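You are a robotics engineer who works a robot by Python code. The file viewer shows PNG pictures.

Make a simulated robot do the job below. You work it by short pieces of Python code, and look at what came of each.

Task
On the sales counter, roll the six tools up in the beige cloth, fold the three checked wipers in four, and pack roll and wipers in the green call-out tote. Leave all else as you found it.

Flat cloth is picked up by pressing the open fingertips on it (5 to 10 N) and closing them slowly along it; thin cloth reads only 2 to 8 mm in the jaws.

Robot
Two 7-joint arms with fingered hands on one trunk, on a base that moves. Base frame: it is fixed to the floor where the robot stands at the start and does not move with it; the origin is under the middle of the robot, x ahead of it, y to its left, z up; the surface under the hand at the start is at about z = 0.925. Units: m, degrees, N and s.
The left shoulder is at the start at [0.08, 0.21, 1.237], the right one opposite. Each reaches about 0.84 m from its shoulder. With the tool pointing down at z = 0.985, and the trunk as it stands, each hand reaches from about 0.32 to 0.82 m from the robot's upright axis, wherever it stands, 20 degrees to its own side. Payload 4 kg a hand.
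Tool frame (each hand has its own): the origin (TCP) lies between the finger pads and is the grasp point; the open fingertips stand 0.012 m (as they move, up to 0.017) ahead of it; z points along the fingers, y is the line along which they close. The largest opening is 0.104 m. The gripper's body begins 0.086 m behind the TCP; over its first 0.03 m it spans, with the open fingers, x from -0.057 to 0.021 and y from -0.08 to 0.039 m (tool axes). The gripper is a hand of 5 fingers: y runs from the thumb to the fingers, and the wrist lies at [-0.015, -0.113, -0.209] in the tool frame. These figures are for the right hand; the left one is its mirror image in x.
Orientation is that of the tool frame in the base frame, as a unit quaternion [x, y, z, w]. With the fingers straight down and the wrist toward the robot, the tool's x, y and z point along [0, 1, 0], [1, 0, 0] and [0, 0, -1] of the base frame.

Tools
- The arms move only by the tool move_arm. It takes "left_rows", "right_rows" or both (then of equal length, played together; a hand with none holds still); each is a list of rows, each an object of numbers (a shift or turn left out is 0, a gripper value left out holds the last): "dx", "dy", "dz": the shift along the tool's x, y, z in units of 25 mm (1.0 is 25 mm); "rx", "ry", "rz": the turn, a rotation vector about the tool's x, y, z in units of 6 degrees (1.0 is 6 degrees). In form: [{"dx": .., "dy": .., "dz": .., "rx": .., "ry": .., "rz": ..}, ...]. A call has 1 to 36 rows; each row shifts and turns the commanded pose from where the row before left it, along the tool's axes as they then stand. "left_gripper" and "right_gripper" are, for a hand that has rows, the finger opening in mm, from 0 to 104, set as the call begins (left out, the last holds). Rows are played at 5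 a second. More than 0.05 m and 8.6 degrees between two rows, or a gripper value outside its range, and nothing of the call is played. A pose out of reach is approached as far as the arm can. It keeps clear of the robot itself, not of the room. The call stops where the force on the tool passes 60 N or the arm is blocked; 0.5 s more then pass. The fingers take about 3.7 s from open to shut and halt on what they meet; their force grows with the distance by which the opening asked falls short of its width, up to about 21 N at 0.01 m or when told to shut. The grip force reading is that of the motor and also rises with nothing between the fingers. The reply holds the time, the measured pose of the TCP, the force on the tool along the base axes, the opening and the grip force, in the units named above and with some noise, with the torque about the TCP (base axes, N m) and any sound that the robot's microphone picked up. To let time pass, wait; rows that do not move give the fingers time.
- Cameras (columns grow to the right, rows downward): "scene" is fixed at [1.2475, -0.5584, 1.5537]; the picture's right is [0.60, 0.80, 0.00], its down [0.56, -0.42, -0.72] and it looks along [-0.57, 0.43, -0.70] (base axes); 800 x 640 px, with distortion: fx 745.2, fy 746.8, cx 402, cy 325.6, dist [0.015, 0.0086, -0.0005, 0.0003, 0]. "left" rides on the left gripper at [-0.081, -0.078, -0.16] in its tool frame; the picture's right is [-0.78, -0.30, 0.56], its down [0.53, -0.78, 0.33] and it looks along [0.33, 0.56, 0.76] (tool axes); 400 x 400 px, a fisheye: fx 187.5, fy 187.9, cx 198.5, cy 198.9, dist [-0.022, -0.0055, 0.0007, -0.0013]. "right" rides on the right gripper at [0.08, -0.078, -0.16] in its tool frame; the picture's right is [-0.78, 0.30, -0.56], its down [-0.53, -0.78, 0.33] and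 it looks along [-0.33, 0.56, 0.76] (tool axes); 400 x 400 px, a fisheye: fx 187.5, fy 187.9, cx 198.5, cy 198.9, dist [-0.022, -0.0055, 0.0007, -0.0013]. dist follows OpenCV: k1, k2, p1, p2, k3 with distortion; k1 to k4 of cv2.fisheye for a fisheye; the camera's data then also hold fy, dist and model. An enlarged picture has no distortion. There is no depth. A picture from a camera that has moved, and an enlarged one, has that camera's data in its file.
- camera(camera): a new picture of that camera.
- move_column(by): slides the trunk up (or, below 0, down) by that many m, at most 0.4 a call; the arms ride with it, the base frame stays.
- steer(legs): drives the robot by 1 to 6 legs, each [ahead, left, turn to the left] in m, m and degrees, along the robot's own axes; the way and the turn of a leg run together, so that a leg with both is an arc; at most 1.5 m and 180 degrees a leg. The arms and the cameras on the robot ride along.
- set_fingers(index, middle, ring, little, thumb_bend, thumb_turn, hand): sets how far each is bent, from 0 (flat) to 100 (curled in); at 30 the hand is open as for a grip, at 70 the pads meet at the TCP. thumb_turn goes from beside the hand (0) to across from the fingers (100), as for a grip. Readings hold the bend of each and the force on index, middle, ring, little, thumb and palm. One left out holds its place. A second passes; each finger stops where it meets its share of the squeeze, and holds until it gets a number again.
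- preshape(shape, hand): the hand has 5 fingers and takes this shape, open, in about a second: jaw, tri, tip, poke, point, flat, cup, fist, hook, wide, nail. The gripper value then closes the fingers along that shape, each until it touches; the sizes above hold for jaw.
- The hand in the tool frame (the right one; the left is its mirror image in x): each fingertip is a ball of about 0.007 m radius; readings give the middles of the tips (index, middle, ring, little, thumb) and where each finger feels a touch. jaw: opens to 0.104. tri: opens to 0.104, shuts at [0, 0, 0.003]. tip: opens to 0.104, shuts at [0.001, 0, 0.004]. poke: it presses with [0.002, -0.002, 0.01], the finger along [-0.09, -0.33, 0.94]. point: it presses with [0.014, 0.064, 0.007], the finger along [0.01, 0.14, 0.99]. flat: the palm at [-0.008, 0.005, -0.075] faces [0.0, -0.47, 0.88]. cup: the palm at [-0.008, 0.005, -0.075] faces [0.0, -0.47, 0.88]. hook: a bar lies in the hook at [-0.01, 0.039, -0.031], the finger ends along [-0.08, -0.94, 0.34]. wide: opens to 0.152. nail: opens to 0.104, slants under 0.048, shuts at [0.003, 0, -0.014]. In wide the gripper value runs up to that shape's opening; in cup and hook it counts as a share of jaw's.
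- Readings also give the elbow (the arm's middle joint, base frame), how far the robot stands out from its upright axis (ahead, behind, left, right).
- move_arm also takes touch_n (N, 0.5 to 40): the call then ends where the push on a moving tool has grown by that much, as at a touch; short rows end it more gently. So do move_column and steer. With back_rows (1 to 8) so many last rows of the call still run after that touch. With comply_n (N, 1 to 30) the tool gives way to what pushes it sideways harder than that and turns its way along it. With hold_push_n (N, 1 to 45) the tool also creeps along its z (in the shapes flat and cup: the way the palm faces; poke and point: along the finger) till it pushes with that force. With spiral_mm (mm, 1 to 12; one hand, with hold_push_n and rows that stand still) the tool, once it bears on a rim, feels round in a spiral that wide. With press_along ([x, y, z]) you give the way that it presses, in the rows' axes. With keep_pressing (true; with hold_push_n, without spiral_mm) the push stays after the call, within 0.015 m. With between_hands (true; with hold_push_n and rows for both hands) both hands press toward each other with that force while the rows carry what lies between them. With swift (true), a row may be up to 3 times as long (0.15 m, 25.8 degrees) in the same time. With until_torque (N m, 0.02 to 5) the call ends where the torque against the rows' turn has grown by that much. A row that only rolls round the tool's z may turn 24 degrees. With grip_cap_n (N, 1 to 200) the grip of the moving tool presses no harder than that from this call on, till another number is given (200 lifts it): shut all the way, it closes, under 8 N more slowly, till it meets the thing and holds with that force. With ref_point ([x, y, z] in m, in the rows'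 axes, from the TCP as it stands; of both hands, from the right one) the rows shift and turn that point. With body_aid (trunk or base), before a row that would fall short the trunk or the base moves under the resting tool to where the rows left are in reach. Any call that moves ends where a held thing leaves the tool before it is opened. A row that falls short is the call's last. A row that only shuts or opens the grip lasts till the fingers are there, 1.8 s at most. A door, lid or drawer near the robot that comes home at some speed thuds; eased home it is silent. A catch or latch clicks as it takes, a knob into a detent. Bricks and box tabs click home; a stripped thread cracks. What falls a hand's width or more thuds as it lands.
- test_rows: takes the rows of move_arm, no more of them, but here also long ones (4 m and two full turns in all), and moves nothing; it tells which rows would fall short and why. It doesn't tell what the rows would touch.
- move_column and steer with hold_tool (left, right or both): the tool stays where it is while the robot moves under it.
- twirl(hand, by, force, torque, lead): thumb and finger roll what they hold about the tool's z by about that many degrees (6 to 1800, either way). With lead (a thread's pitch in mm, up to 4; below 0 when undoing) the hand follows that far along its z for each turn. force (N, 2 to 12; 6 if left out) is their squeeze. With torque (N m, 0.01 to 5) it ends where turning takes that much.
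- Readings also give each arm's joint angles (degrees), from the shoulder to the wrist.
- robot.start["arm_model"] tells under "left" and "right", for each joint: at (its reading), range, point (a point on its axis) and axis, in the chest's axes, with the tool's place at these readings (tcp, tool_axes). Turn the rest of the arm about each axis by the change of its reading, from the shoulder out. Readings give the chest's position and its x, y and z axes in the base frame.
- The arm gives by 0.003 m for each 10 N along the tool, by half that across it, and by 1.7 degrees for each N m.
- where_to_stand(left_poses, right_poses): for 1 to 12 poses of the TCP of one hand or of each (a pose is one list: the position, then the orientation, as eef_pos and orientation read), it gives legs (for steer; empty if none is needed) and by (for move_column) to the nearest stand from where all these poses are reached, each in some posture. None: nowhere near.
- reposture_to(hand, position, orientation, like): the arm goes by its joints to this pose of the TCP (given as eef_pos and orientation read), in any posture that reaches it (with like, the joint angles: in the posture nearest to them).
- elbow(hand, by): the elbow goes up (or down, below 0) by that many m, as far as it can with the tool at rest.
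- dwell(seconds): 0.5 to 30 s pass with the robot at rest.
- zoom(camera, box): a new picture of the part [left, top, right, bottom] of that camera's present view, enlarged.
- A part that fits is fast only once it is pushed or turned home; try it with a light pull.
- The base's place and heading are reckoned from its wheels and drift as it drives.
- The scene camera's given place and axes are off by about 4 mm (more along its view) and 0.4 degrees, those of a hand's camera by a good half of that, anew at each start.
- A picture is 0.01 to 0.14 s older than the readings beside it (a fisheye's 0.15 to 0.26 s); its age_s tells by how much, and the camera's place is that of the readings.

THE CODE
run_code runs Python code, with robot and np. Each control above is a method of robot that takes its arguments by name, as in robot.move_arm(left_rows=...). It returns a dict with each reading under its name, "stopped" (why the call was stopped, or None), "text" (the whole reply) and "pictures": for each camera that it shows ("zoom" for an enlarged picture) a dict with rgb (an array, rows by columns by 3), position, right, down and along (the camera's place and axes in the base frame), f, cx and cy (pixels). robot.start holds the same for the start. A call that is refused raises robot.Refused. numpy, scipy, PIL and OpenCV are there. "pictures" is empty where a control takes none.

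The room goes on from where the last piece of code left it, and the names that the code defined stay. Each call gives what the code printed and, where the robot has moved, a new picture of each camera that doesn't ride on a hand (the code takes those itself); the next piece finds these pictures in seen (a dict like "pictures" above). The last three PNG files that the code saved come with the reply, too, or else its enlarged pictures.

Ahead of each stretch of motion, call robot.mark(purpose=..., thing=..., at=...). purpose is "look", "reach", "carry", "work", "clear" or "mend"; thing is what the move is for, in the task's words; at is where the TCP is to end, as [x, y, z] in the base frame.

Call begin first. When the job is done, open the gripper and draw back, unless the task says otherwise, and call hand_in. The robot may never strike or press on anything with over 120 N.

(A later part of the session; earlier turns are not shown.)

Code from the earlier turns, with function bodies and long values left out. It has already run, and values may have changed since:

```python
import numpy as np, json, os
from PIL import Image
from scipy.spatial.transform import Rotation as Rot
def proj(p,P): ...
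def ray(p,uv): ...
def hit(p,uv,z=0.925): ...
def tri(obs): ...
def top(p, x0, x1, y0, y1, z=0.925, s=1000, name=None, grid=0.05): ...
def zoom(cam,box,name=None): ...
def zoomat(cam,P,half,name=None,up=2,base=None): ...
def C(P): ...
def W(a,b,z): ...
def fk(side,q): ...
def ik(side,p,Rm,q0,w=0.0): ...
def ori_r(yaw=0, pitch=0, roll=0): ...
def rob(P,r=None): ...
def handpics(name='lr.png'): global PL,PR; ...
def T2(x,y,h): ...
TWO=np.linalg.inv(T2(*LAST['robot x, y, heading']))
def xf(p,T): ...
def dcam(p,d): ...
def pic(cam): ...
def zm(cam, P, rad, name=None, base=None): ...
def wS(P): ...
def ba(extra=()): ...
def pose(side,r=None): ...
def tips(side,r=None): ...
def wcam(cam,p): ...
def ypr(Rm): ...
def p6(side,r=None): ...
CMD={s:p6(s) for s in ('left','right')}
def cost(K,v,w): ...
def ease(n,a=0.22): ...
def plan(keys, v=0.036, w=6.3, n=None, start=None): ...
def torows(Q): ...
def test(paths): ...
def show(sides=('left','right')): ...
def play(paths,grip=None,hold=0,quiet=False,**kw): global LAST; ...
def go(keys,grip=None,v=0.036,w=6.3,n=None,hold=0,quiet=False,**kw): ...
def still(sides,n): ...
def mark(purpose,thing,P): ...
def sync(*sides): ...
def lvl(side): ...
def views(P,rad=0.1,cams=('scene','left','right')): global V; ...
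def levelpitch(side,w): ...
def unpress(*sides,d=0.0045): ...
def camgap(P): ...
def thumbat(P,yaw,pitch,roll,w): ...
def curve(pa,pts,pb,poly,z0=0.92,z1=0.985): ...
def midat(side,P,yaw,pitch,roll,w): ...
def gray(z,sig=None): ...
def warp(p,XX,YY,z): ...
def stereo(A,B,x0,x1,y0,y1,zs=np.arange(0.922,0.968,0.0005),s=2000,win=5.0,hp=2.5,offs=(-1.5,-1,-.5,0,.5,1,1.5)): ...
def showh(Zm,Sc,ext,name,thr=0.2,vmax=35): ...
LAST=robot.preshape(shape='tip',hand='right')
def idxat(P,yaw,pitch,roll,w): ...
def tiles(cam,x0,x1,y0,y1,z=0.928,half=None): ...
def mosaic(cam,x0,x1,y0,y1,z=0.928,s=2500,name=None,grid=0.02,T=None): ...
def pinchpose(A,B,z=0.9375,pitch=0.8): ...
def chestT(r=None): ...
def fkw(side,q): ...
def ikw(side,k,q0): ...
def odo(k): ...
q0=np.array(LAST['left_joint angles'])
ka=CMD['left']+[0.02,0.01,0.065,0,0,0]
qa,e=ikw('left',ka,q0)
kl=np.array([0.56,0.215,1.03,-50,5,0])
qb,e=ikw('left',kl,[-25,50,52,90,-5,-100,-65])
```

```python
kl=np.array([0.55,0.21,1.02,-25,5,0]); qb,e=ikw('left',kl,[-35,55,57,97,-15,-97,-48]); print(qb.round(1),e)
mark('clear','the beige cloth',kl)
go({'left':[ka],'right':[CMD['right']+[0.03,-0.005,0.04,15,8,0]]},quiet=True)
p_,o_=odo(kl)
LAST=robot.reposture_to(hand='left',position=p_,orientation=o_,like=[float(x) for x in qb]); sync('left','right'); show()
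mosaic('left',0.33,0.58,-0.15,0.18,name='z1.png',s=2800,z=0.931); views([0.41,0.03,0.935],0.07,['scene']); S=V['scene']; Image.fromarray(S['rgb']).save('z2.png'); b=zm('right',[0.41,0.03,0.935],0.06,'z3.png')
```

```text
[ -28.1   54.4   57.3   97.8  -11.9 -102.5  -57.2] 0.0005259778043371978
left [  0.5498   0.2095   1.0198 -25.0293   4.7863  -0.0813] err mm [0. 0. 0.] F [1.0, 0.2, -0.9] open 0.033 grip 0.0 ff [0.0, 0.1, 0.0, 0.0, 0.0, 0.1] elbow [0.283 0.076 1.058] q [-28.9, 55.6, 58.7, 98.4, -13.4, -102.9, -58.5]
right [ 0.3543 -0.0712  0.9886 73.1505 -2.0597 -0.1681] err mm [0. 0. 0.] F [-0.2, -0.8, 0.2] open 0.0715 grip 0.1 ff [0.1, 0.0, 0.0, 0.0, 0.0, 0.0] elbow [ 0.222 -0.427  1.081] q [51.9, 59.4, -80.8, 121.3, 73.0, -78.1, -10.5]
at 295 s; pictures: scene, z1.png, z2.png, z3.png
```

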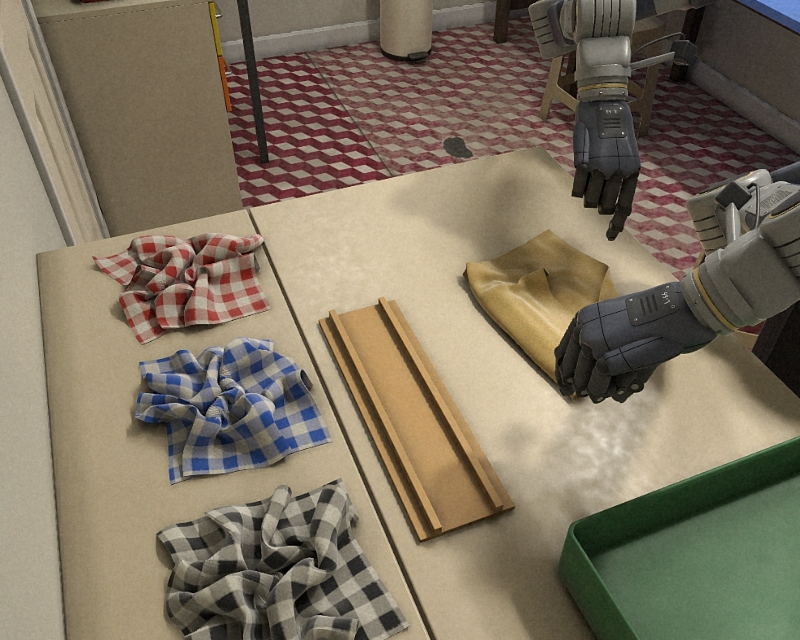

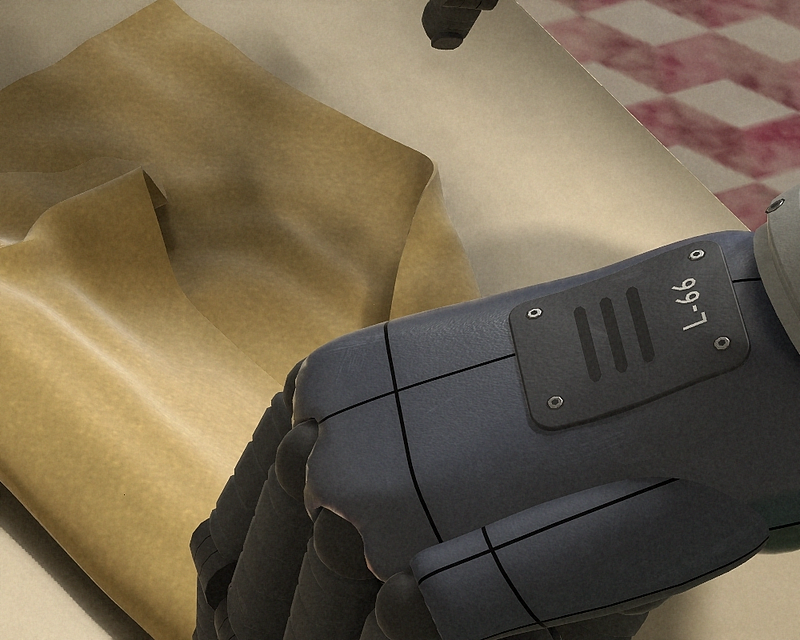

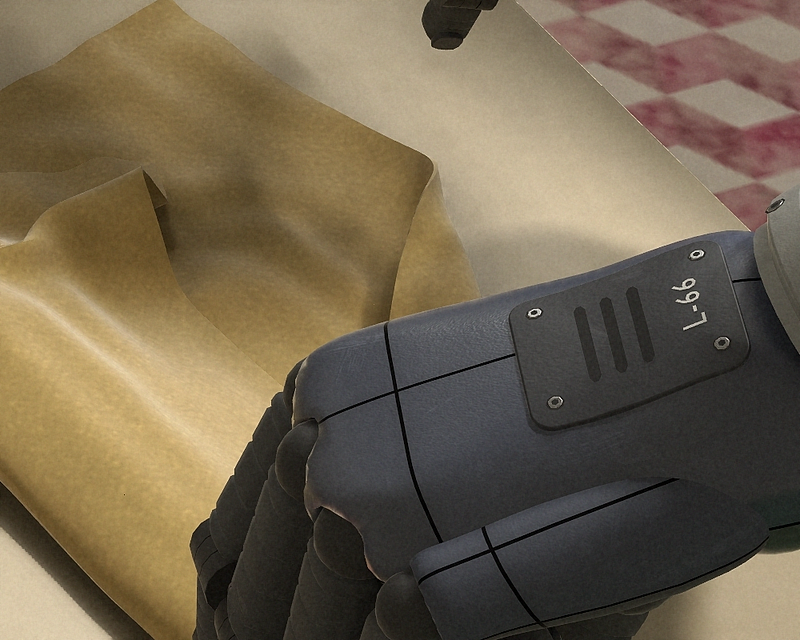

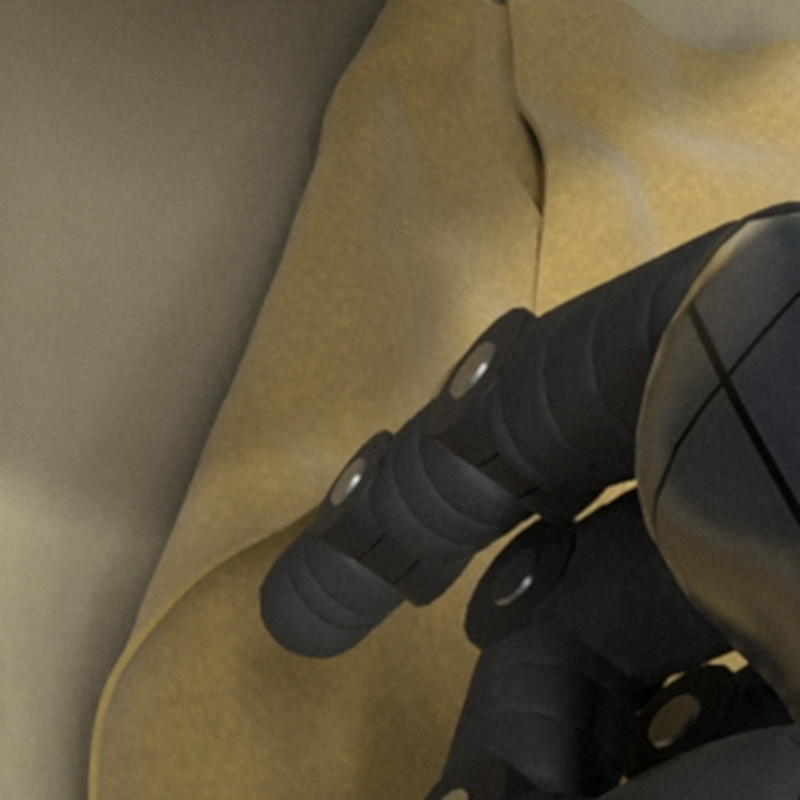

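```python
print(curve(S,[(436,168),(425,190),(410,225),(398,270),(390,315)],b,[(92,800),(97,720),(120,665),(160,612),(215,565),(310,515),(400,440)]))
mosaic('left',0.33,0.58,-0.15,0.18,name='z1.png',s=2800,z=0.931);
```

```text
[[ 0.3886  0.0036  0.963   0.3491]
 [ 0.3857 -0.0018  0.95    0.1259]
 [ 0.3758 -0.0158  0.923   0.4298]
 [ 0.3994  0.0111  0.935   0.3971]
 [ 0.4117  0.0266  0.935   5.0626]]
at 295 s; pictures: z1.png
```

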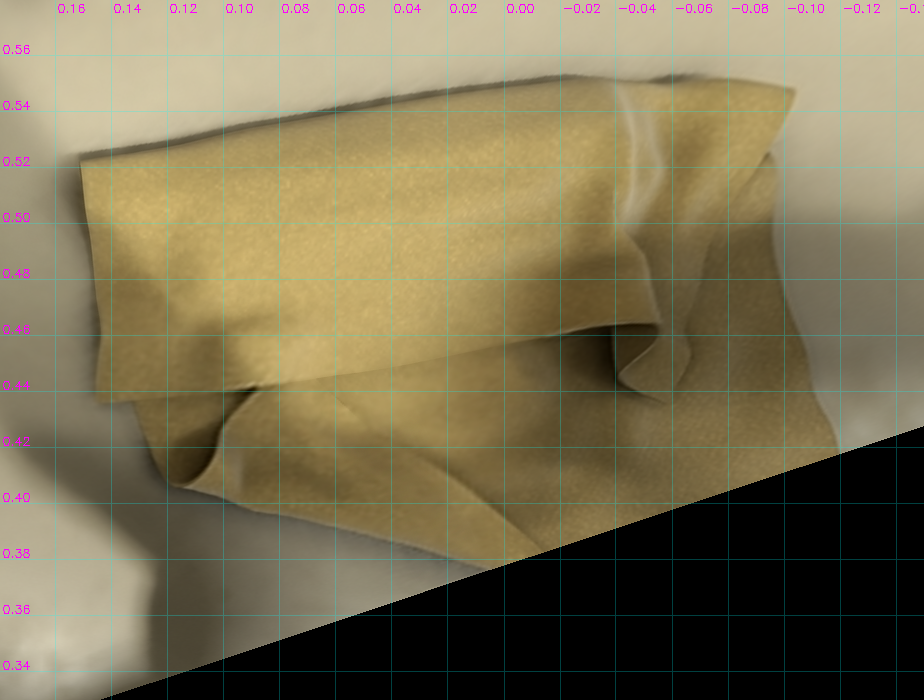

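```python
KR=[thumbat([0.395,-0.028,0.958],100,22,0,70),thumbat([0.394,-0.022,0.9365],102,25,0,70)]
KR2=[thumbat([0.389,0.008,0.9365],104,25,0,70),thumbat([0.392,0.036,0.942],108,25,0,70),thumbat([0.385,0.062,0.949],112,25,0,70),thumbat([0.363,0.088,0.947],118,25,0,70),thumbat([0.343,0.106,0.940],122,25,0,70)]
P1=plan({'right':KR}); P2=plan({'right':KR2},v=0.014,start={'right':KR[-1]}) if False else None
Q={'right':np.vstack([P1['right'],KR2])}
r=robot.test_rows(**{s+'_rows':torows(q) for s,q in Q.items()}); print(r['text'].split('\nright fing')[0])
if r['text'].startswith('every'):
    mark('work','the beige cloth (open the hem of its tail)',KR2[-1])
    play(P1,quiet=True)
    go({'right':KR2},v=0.014)
    mosaic('left',0.33,0.58,-0.15,0.18,name='z1.png',s=2800,z=0.931); b=zm('right',[0.37,0.08,0.935],0.06,'z3.png')
```

```text
right hand would fall short: row 13 (row 13: the arm would meet the other arm; short by 0.029 m and 4.0 degrees; the last pose is in reach with the trunk moved by 0.05 m; with body_aid the robot looks for a place from which the rows are in reach)
at 295 s; pictures: scene
```

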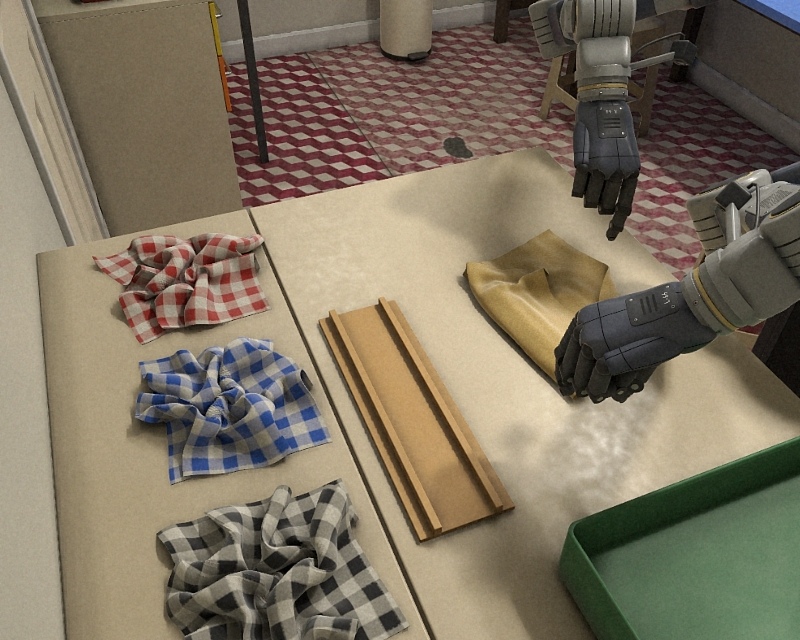

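```python
for kl in ([0.45,0.42,1.06,-30,15,0],[0.47,0.42,1.06,-50,20,0],[0.50,0.40,1.06,-10,15,0]):
    PL=plan({'left':[CMD['left']+[-0.01,0.05,0.04,0,4,0],kl],'right':KR})
    Q={'left':np.vstack([PL['left']]+[PL['left'][-1:]]*len(KR2)),'right':np.vstack([PL['right'],KR2])}
    r=robot.test_rows(**{s+'_rows':torows(q) for s,q in Q.items()}); print(kl,r['text'].split('\nleft fing')[0])
    q,e=ikw('left',kl,LAST['left_joint angles']); print(q.round(),e,fkw('left',q)[2][3].round(2))
```

```text
[0.45, 0.42, 1.06, -30, 15, 0] every row is in reach
[   7.   97.   97.   93.  -54. -114. -122.] 0.007526290014794937 [0.38 0.22 1.27]
[0.47, 0.42, 1.06, -50, 20, 0] every row is in reach
[  18.  103.  113.   73.  -70. -114. -133.] 0.008340573340353846 [0.36 0.28 1.31]
[0.5, 0.4, 1.06, -10, 15, 0] right hand would fall short: row 17 (row 17: the arm would meet the other arm; short by 0.007 m and 1.0 degrees; the last pose is in reach with the trunk moved by 0.05 m; with body_aid the robot looks for a place from which the rows are in reach)
[  -2.   61.   64.  101.   -6. -111.  -70.] 0.001160095577673125 [0.34 0.18 1.08]
at 295 s; pictures: scene
```

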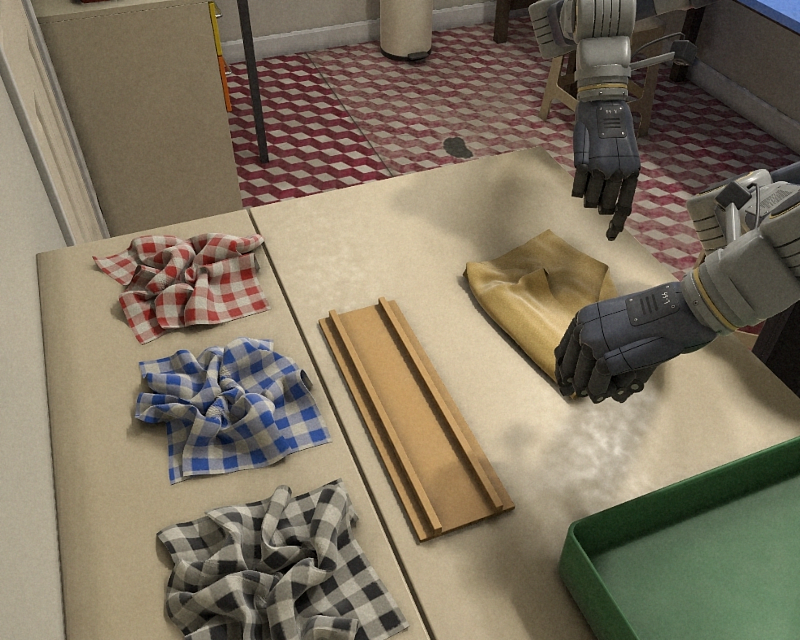

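```python
kl=[0.44,0.47,1.06,12,15,0]
q,e=ikw('left',kl,LAST['left_joint angles']); print(q.round(),e,fkw('left',q)[2][3].round(2))
PL=plan({'left':[CMD['left']+[-0.015,0.06,0.035,8,4,0],kl],'right':KR})
Q={'left':np.vstack([PL['left']]+[PL['left'][-1:]]*len(KR2)),'right':np.vstack([PL['right'],KR2])}
r=robot.test_rows(**{s+'_rows':torows(q) for s,q in Q.items()}); print(r['text'].split('\nleft fing')[0])
if r['text'].startswith('every'):
    mark('work','the beige cloth (open the hem of its tail)',KR2[-1])
    play(PL,quiet=True)
    go({'right':KR2},v=0.014); show(['left'])
    views([0.43,0.03,0.935],0.125,['scene']); b=zm('right',[0.37,0.08,0.935],0.06,'z3.png')
```

```text
[   2.   60.   67.  110.  -11. -106.  -65.] 0.001026249380424031 [0.34 0.2  1.08]
every row is in reach
right [  0.3234   0.1377   0.96   121.5451  24.8273   0.5459] err mm [-0.1  0.4 -0.3] F [-0.1, 0.3, -0.3] open 0.0715 grip 0.1 ff [0.0, 0.0, 0.1, 0.0, 0.1, 0.0] elbow [ 0.302 -0.28   1.046] q [12.2, 51.6, -72.4, 81.9, 104.7, -70.0, -67.7]
  | right joints allow a turn about the tool's z of: [170.0, -20.0]
left [ 0.4401  0.4711  1.0594 11.8834 15.0646 -0.1527] err mm [ 0.1  1.1 -0.6] F [-2.4, -0.2, 1.0] open 0.033 grip 0.2 ff [0.1, 0.0, 0.0, 0.1, 0.0, 0.0] elbow [0.337 0.201 1.081] q [2.5, 60.1, 67.6, 110.1, -10.8, -106.2, -65.5]
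  | right joints allow a turn about the tool's z of: [170.0, -20.0]
at 302 s; pictures: scene, z1.png, z3.png
```

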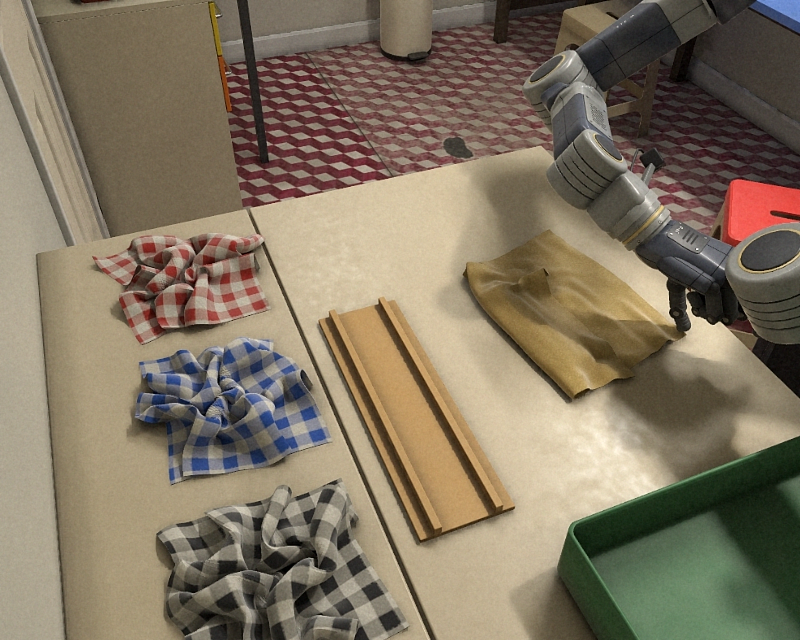

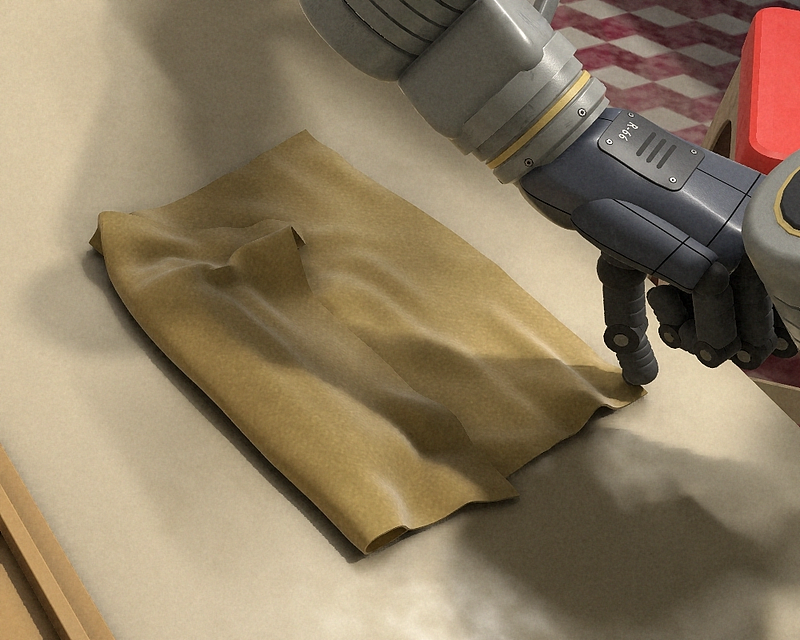

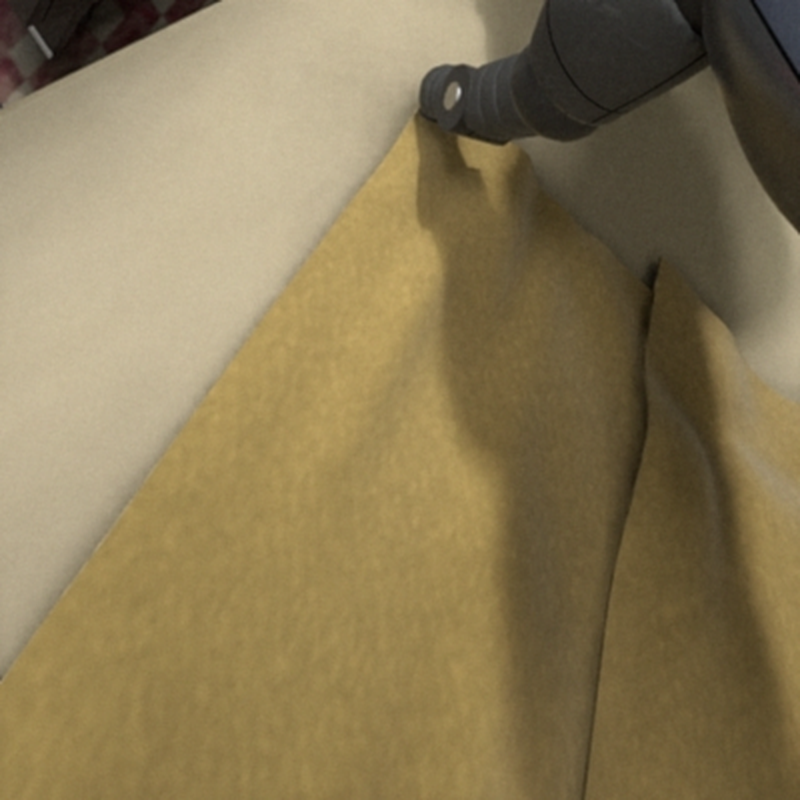

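```python
TH=np.radians(10.5); U=np.array([-np.cos(TH),-np.sin(TH),0,0,0,0])
k=np.array([0.530,0.031,0.9625,100,0.8,0])
mark('reach','the roll',k)
go({'right':[CMD['right']+[0.01,-0.005,0.025,-2,-5,0],k+[-0.02,0,0.025,0,0,0],k]},hold=2)
print(tips('right')[[0,4]])
play(still(['right'],6),hold_push_n=2.5)
print(tips('right')[[0,4]])
views([0.48,0.03,0.94],0.10,['scene']); b=zm('right',[0.51,0.03,0.94],0.065,'z2.png')
```

```text
resync right wanted [  0.53     0.031    0.9625 100.       0.8      0.    ]
right [  0.3287   0.1348   0.9751 120.8373  22.1103   0.4057] err mm [0. 0. 0.] F [1.6, -0.2, 0.5] open 0.0715 grip 0.0 ff [0.2, 0.0, 0.0, 0.0, 0.0, 0.0] elbow [ 0.311 -0.281  1.059] q [12.0, 54.6, -71.9, 83.8, 103.4, -70.3, -63.1]
  | right hand out of reach, approached as far as the arm can: row 2 (row 2: the arm would meet the other arm; short by 0.013 m and 3.0 degrees)
  | right joints allow a turn about the tool's z of: [0.0, 0.0]
[[0.3078 0.1699 0.9866]
 [0.3479 0.102  0.9559]]
right [  0.3279   0.1363   0.9691 120.8373  22.1103   0.4057] err mm [-0.8  1.5 -6. ] F [-0.5, 1.4, -1.5] open 0.0715 grip 0.0 ff [0.1, 0.0, 0.0, 0.1, 0.0, 0.1] elbow [ 0.309 -0.28   1.056] q [11.8, 53.9, -72.1, 83.4, 102.9, -70.0, -63.8]
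  | right joints allow a turn about the tool's z of: [10.0, 0.0]
[[0.3069 0.1714 0.9806]
 [0.3471 0.1036 0.9499]]
at 305 s; pictures: scene, z1.png, z2.png
```

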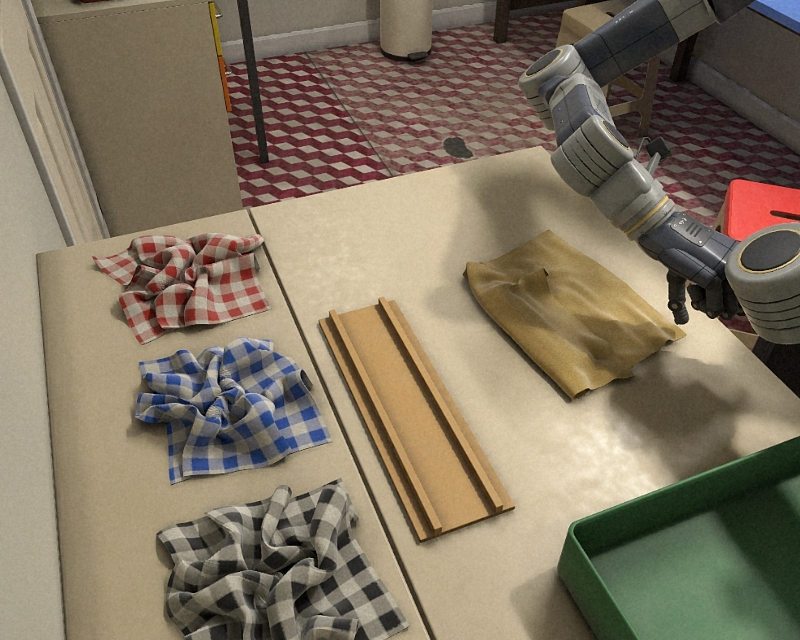

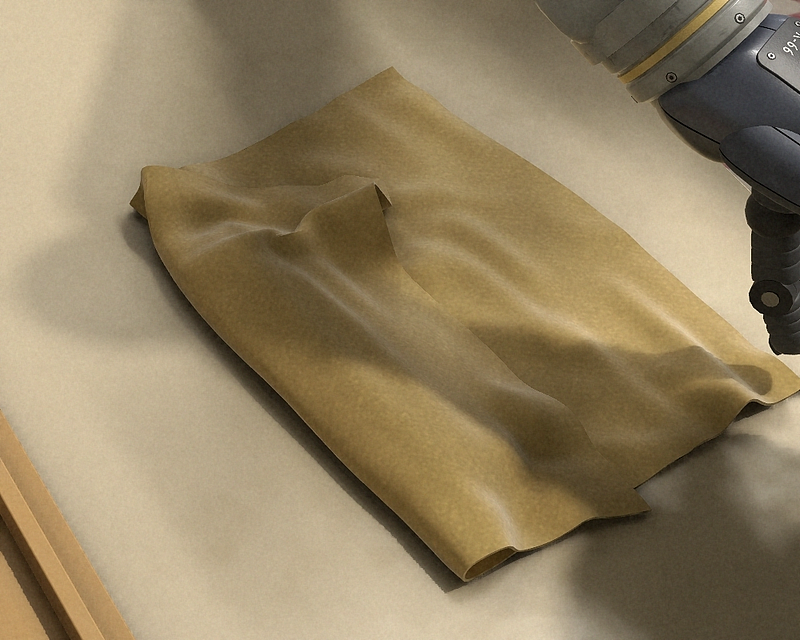

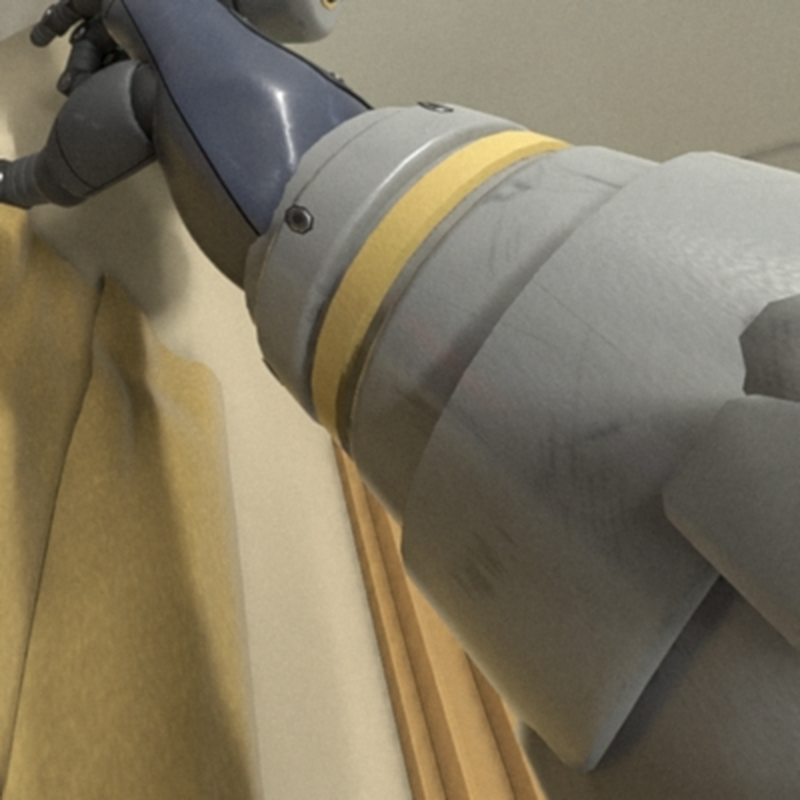

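```python
class Short(Exception): pass
def ok(P,verbose=True):
    n=len(next(iter(P.values())))-1
    idx=np.unique(np.round(np.linspace(0,n,min(n,36)+1)).astype(int))
    r=robot.test_rows(**{s+'_rows':torows(q[idx]) for s,q in P.items()}); t=r['text']
    good=t.startswith('every row')
    if not good and verbose: print('\n'.join(l for l in t.split('\n') if 'fingertips' not in l))
    return good
def run(keys,grip=None,v=0.036,w=6.3,n=None,hold=0,quiet=False,**kw):
    P=plan(keys,v,w,n)
    if not ok(P): raise Short('not played')
    r=play(P,grip,hold,quiet,**kw)
    if r['stopped'] or 'out of reach' in r['text']:
        if quiet: show(list(P))
        raise Short('fell short')
    return r
sync('right')
mark('reach','the roll',k)
run({'right':[CMD['right']+[0.02,-0.04,0.008,-3,-3,0],k+[-0.025,0,0.022,0,0,0],k]},hold=2)
print(tips('right')[[0,4]])
play(still(['right'],6),hold_push_n=2.5)
print(tips('right')[[0,4]])
views([0.48,0.03,0.94],0.10,['scene']); b=zm('right',[0.51,0.03,0.94],0.065,'z2.png')
```

```text
right [ 0.53    0.0305  0.9641 99.9107  0.5779 -0.2173] err mm [ 0.  -0.5  1.6] F [0.0, 0.2, -1.1] open 0.0715 grip 0.0 ff [0.0, 0.1, 0.0, 0.0, 0.0, 0.1] elbow [ 0.35  -0.293  1.134] q [12.7, 71.2, -70.6, 59.1, 96.0, -75.9, -60.6]
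  | right joints allow a turn about the tool's z of: [210.0, -50.0]
[[ 0.5228  0.0722  0.9598]
 [ 0.5371 -0.0112  0.9602]]
right [ 0.53    0.031   0.9564 99.834   0.6623 -0.2939] err mm [ 0.   0.  -6.1] F [-1.1, -0.7, 0.4] open 0.0715 grip 0.0 ff [0.0, 0.0, 0.0, 0.1, 0.0, 0.0] elbow [ 0.349 -0.292  1.13 ] q [12.6, 70.3, -70.8, 58.9, 95.5, -75.3, -61.2]
  | right joints allow a turn about the tool's z of: [210.0, -50.0]
[[ 0.5228  0.0727  0.9522]
 [ 0.537  -0.0107  0.9524]]
at 309 s; pictures: scene, z1.png, z2.png
```

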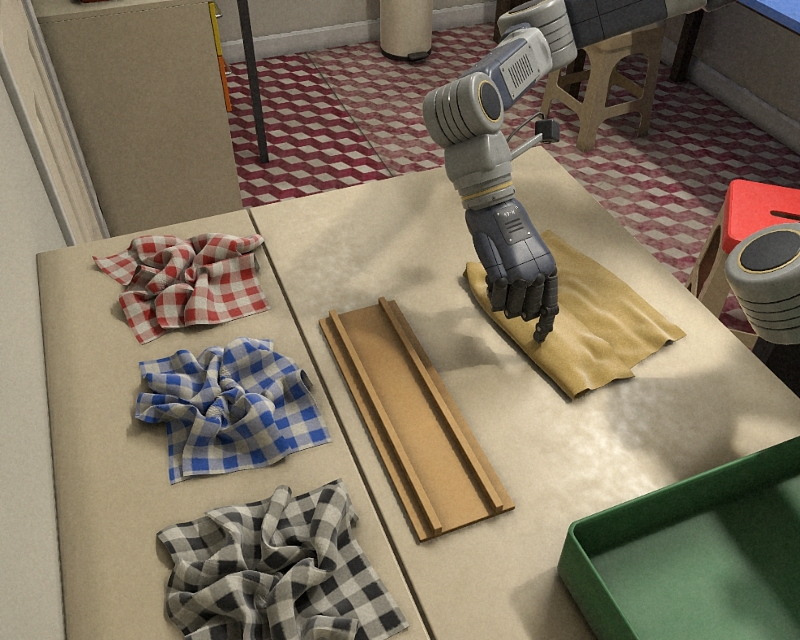

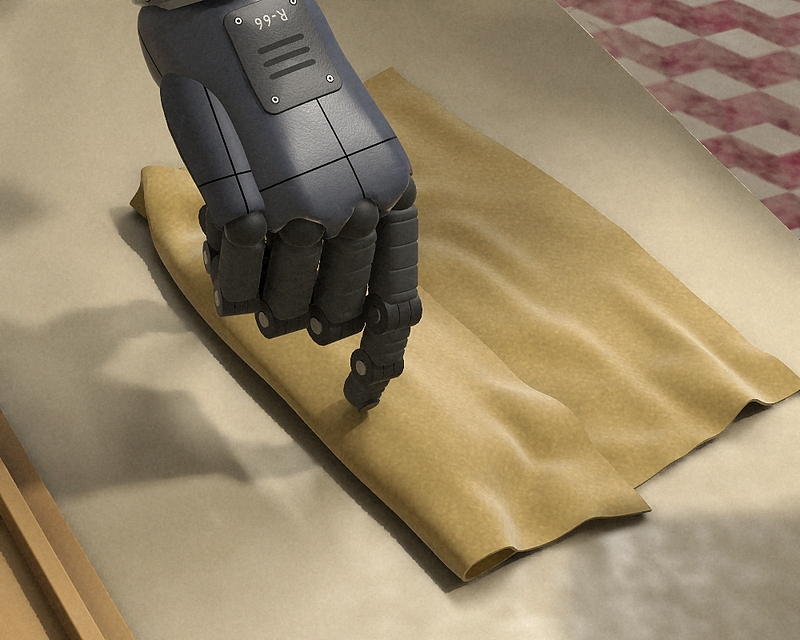

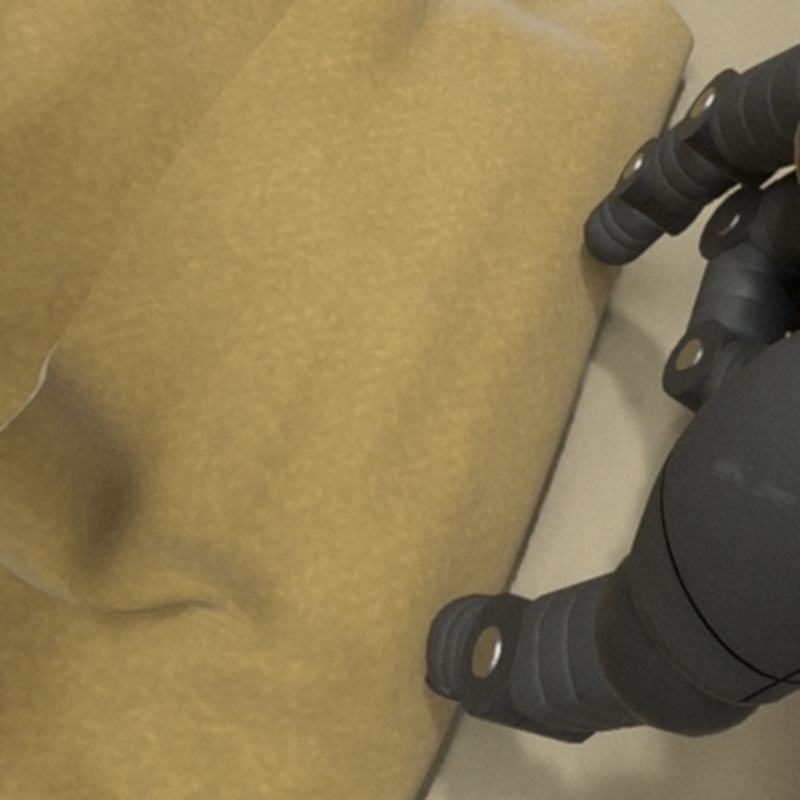

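```python
sync('right')
mark('work','the roll (roll the tools up)',CMD['right']+U*0.05)
P={'right':np.linspace(CMD['right'],CMD['right']+U*0.05,11)}
play(P,hold_push_n=2.5)
print(tips('right')[[0,4]])
views([0.46,0.03,0.94],0.10,['scene']); b=zm('right',[0.47,0.03,0.94],0.065,'z2.png')
```

```text
resync right wanted [ 0.4809  0.0219  0.9564 99.834   0.6623 -0.2939]
right [ 0.4805  0.0211  0.9465 99.834   0.6623 -0.2939] err mm [0. 0. 0.] F [0.4, -1.1, 1.2] open 0.0715 grip 0.1 ff [0.1, 0.0, 0.0, 0.0, 0.0, 0.0] elbow [ 0.327 -0.323  1.107] q [20.1, 65.3, -73.5, 74.1, 91.0, -74.0, -54.0]
  | right joints allow a turn about the tool's z of: [210.0, -110.0]
[[ 0.4733  0.0627  0.9423]
 [ 0.4889 -0.0213  0.943 ]]
at 311 s; pictures: scene, z1.png, z2.png
```

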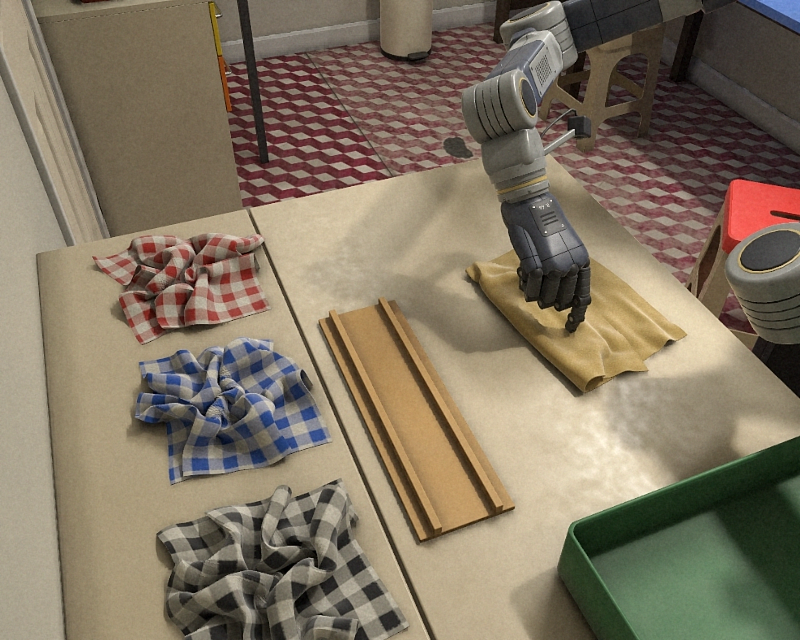

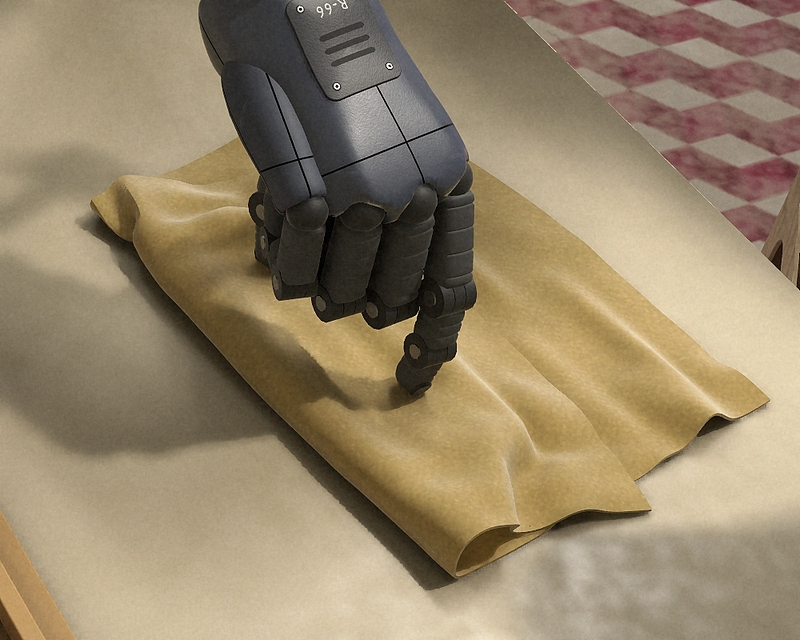

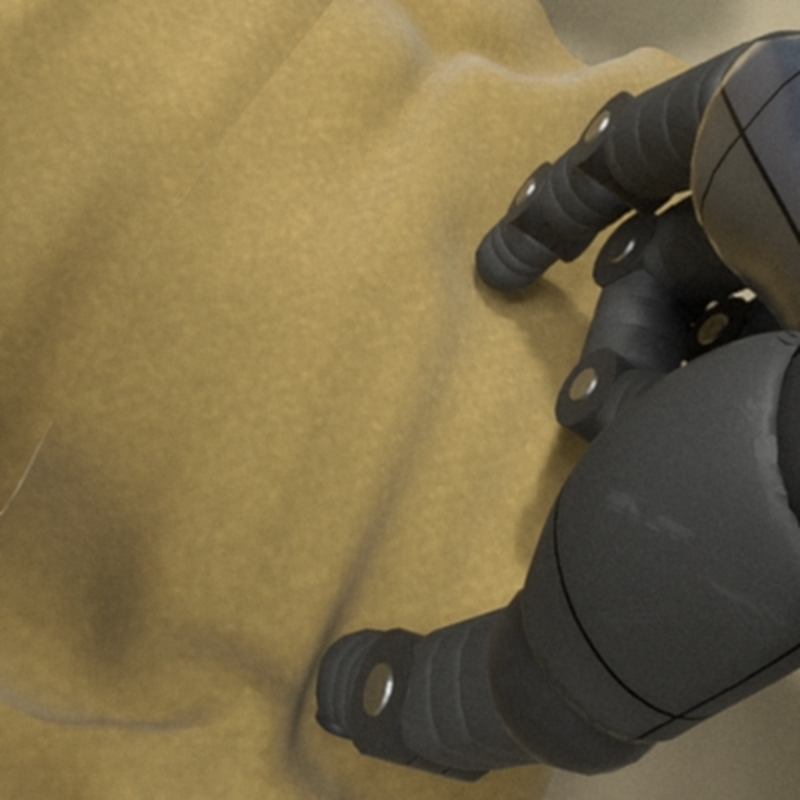

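```python
mosaic('scene',0.32,0.58,-0.15,0.18,name='z1.png',s=2800,z=0.931); mosaic('right',0.32,0.58,-0.15,0.18,name='z2.png',s=2800,z=0.931)
Sx=zm('scene',[0.47,0.07,0.935],0.06); Rx=zm('right',[0.46,0.04,0.935],0.07)
Zm,Sc,ext=stereo(Sx,Rx,0.40,0.55,-0.02,0.14,zs=np.arange(0.922,0.96,0.0004),offs=(-2,-1,-0.5,0,0.5,1,2))
showh(Zm,Sc,ext,'z3.png',vmax=30,thr=0.15)
```

```text
offset 2 score 0.22877815
at 311 s; pictures: z1.png, z2.png, z3.png
```

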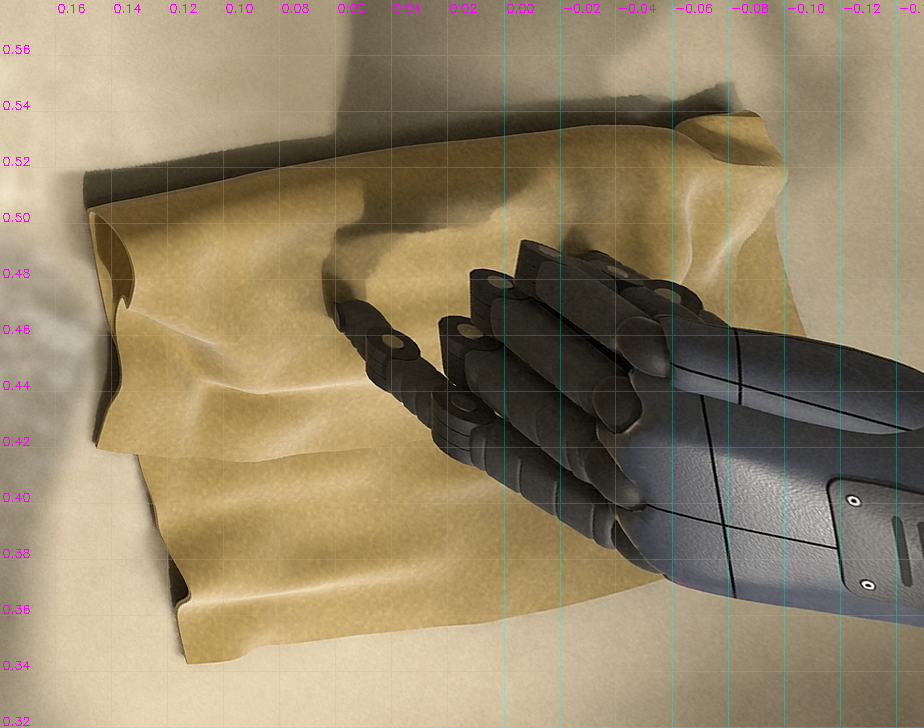

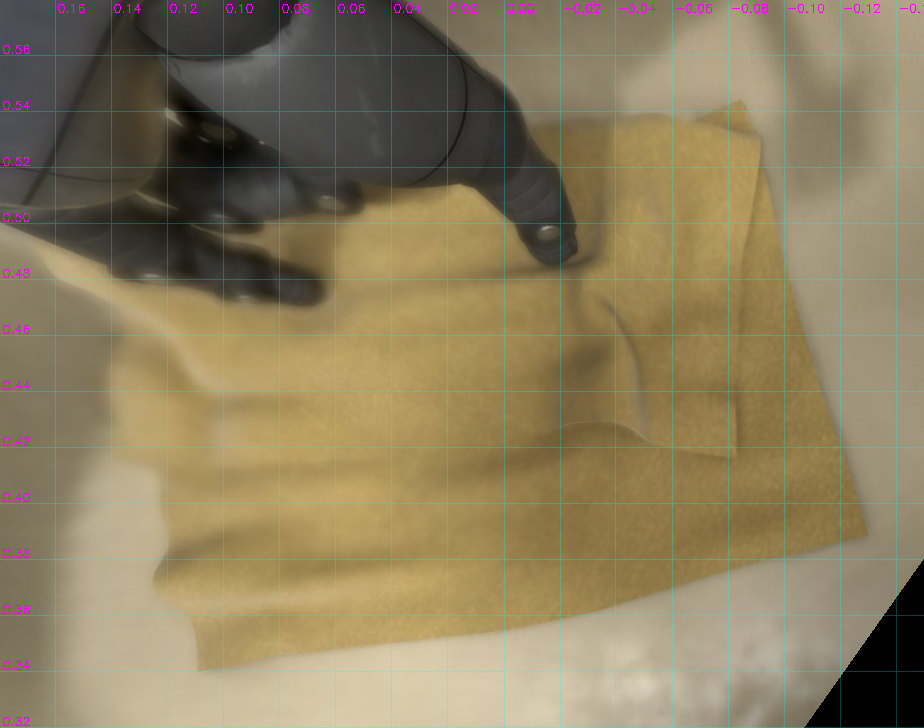

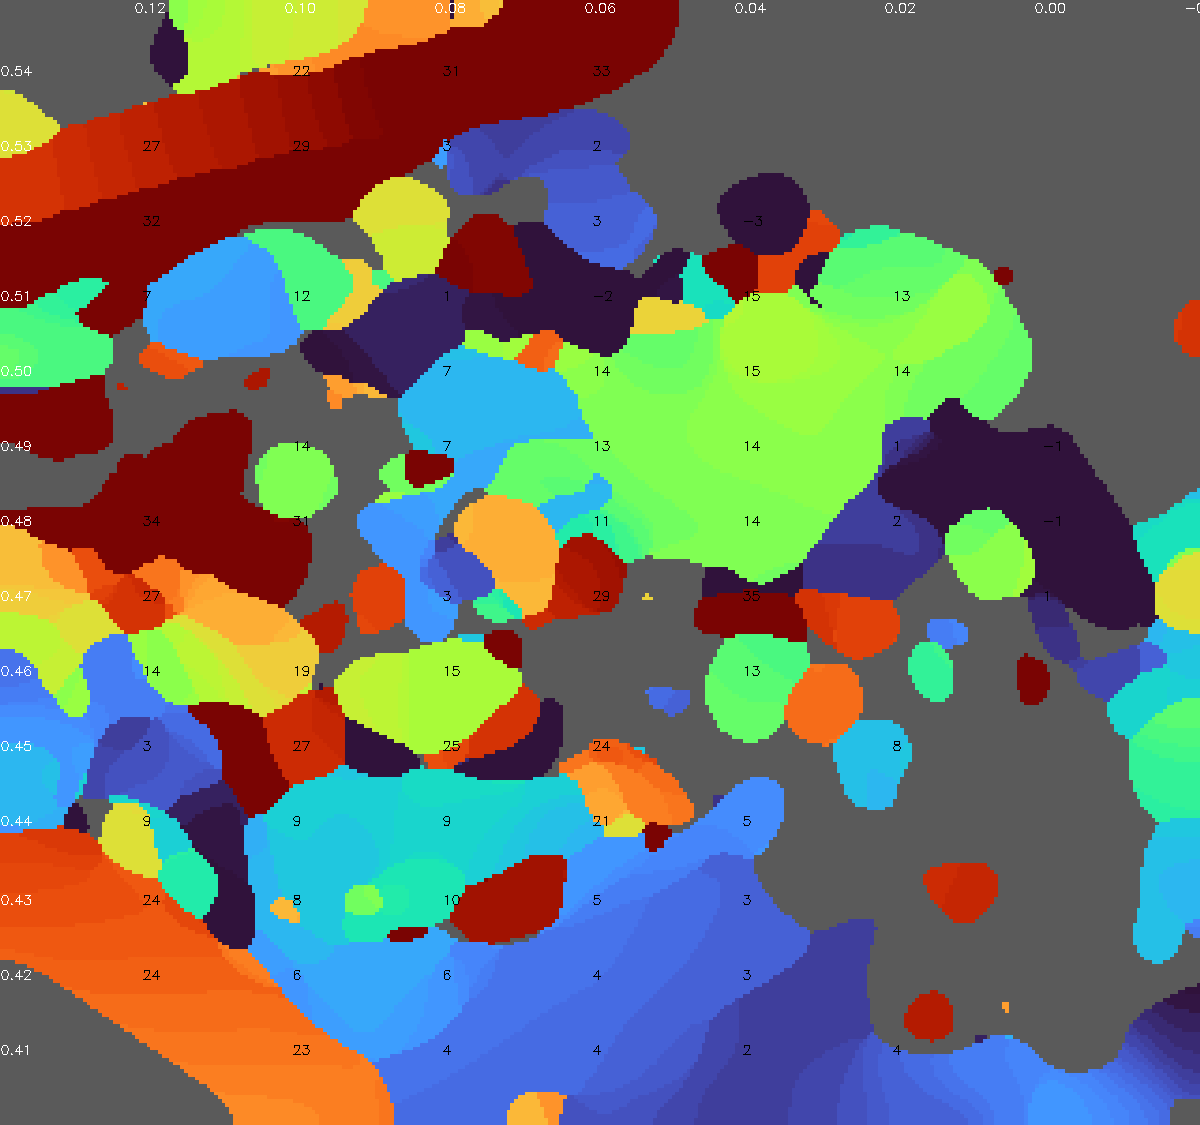

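```python
sync('right')
k=CMD['right']-U*0.028+[0,0,0.0035,0,0,0]
mark('work','the roll (draw the flap back)',k)
P={'right':np.vstack([np.linspace(CMD['right'],CMD['right']-U*0.008+[0,0,0.0025,0,0,0],4)[:-1],np.linspace(CMD['right']-U*0.008+[0,0,0.0025,0,0,0],k,6)])}
play(P)
print(tips('right')[[0,4]])
views([0.47,0.03,0.94],0.10,['scene']); Image.fromarray(top(V['scene'],0.32,0.58,-0.15,0.18,z=0.931,s=2800,grid=0.02)).save('z2.png')
```

```text
right [ 0.5084  0.0267  0.9497 99.9113  0.6626 -0.2946] err mm [ 0.4  0.5 -0.3] F [-0.2, -0.7, -0.5] open 0.0715 grip 0.1 ff [0.0, 0.1, 0.1, 0.1, 0.0, 0.1] elbow [ 0.339 -0.305  1.115] q [15.8, 67.3, -71.0, 65.7, 92.6, -75.1, -58.1]
  | right joints allow a turn about the tool's z of: [220.0, -80.0]
[[ 0.5012  0.0683  0.9455]
 [ 0.5161 -0.0151  0.9465]]
at 314 s; pictures: scene, z1.png, z2.png
```

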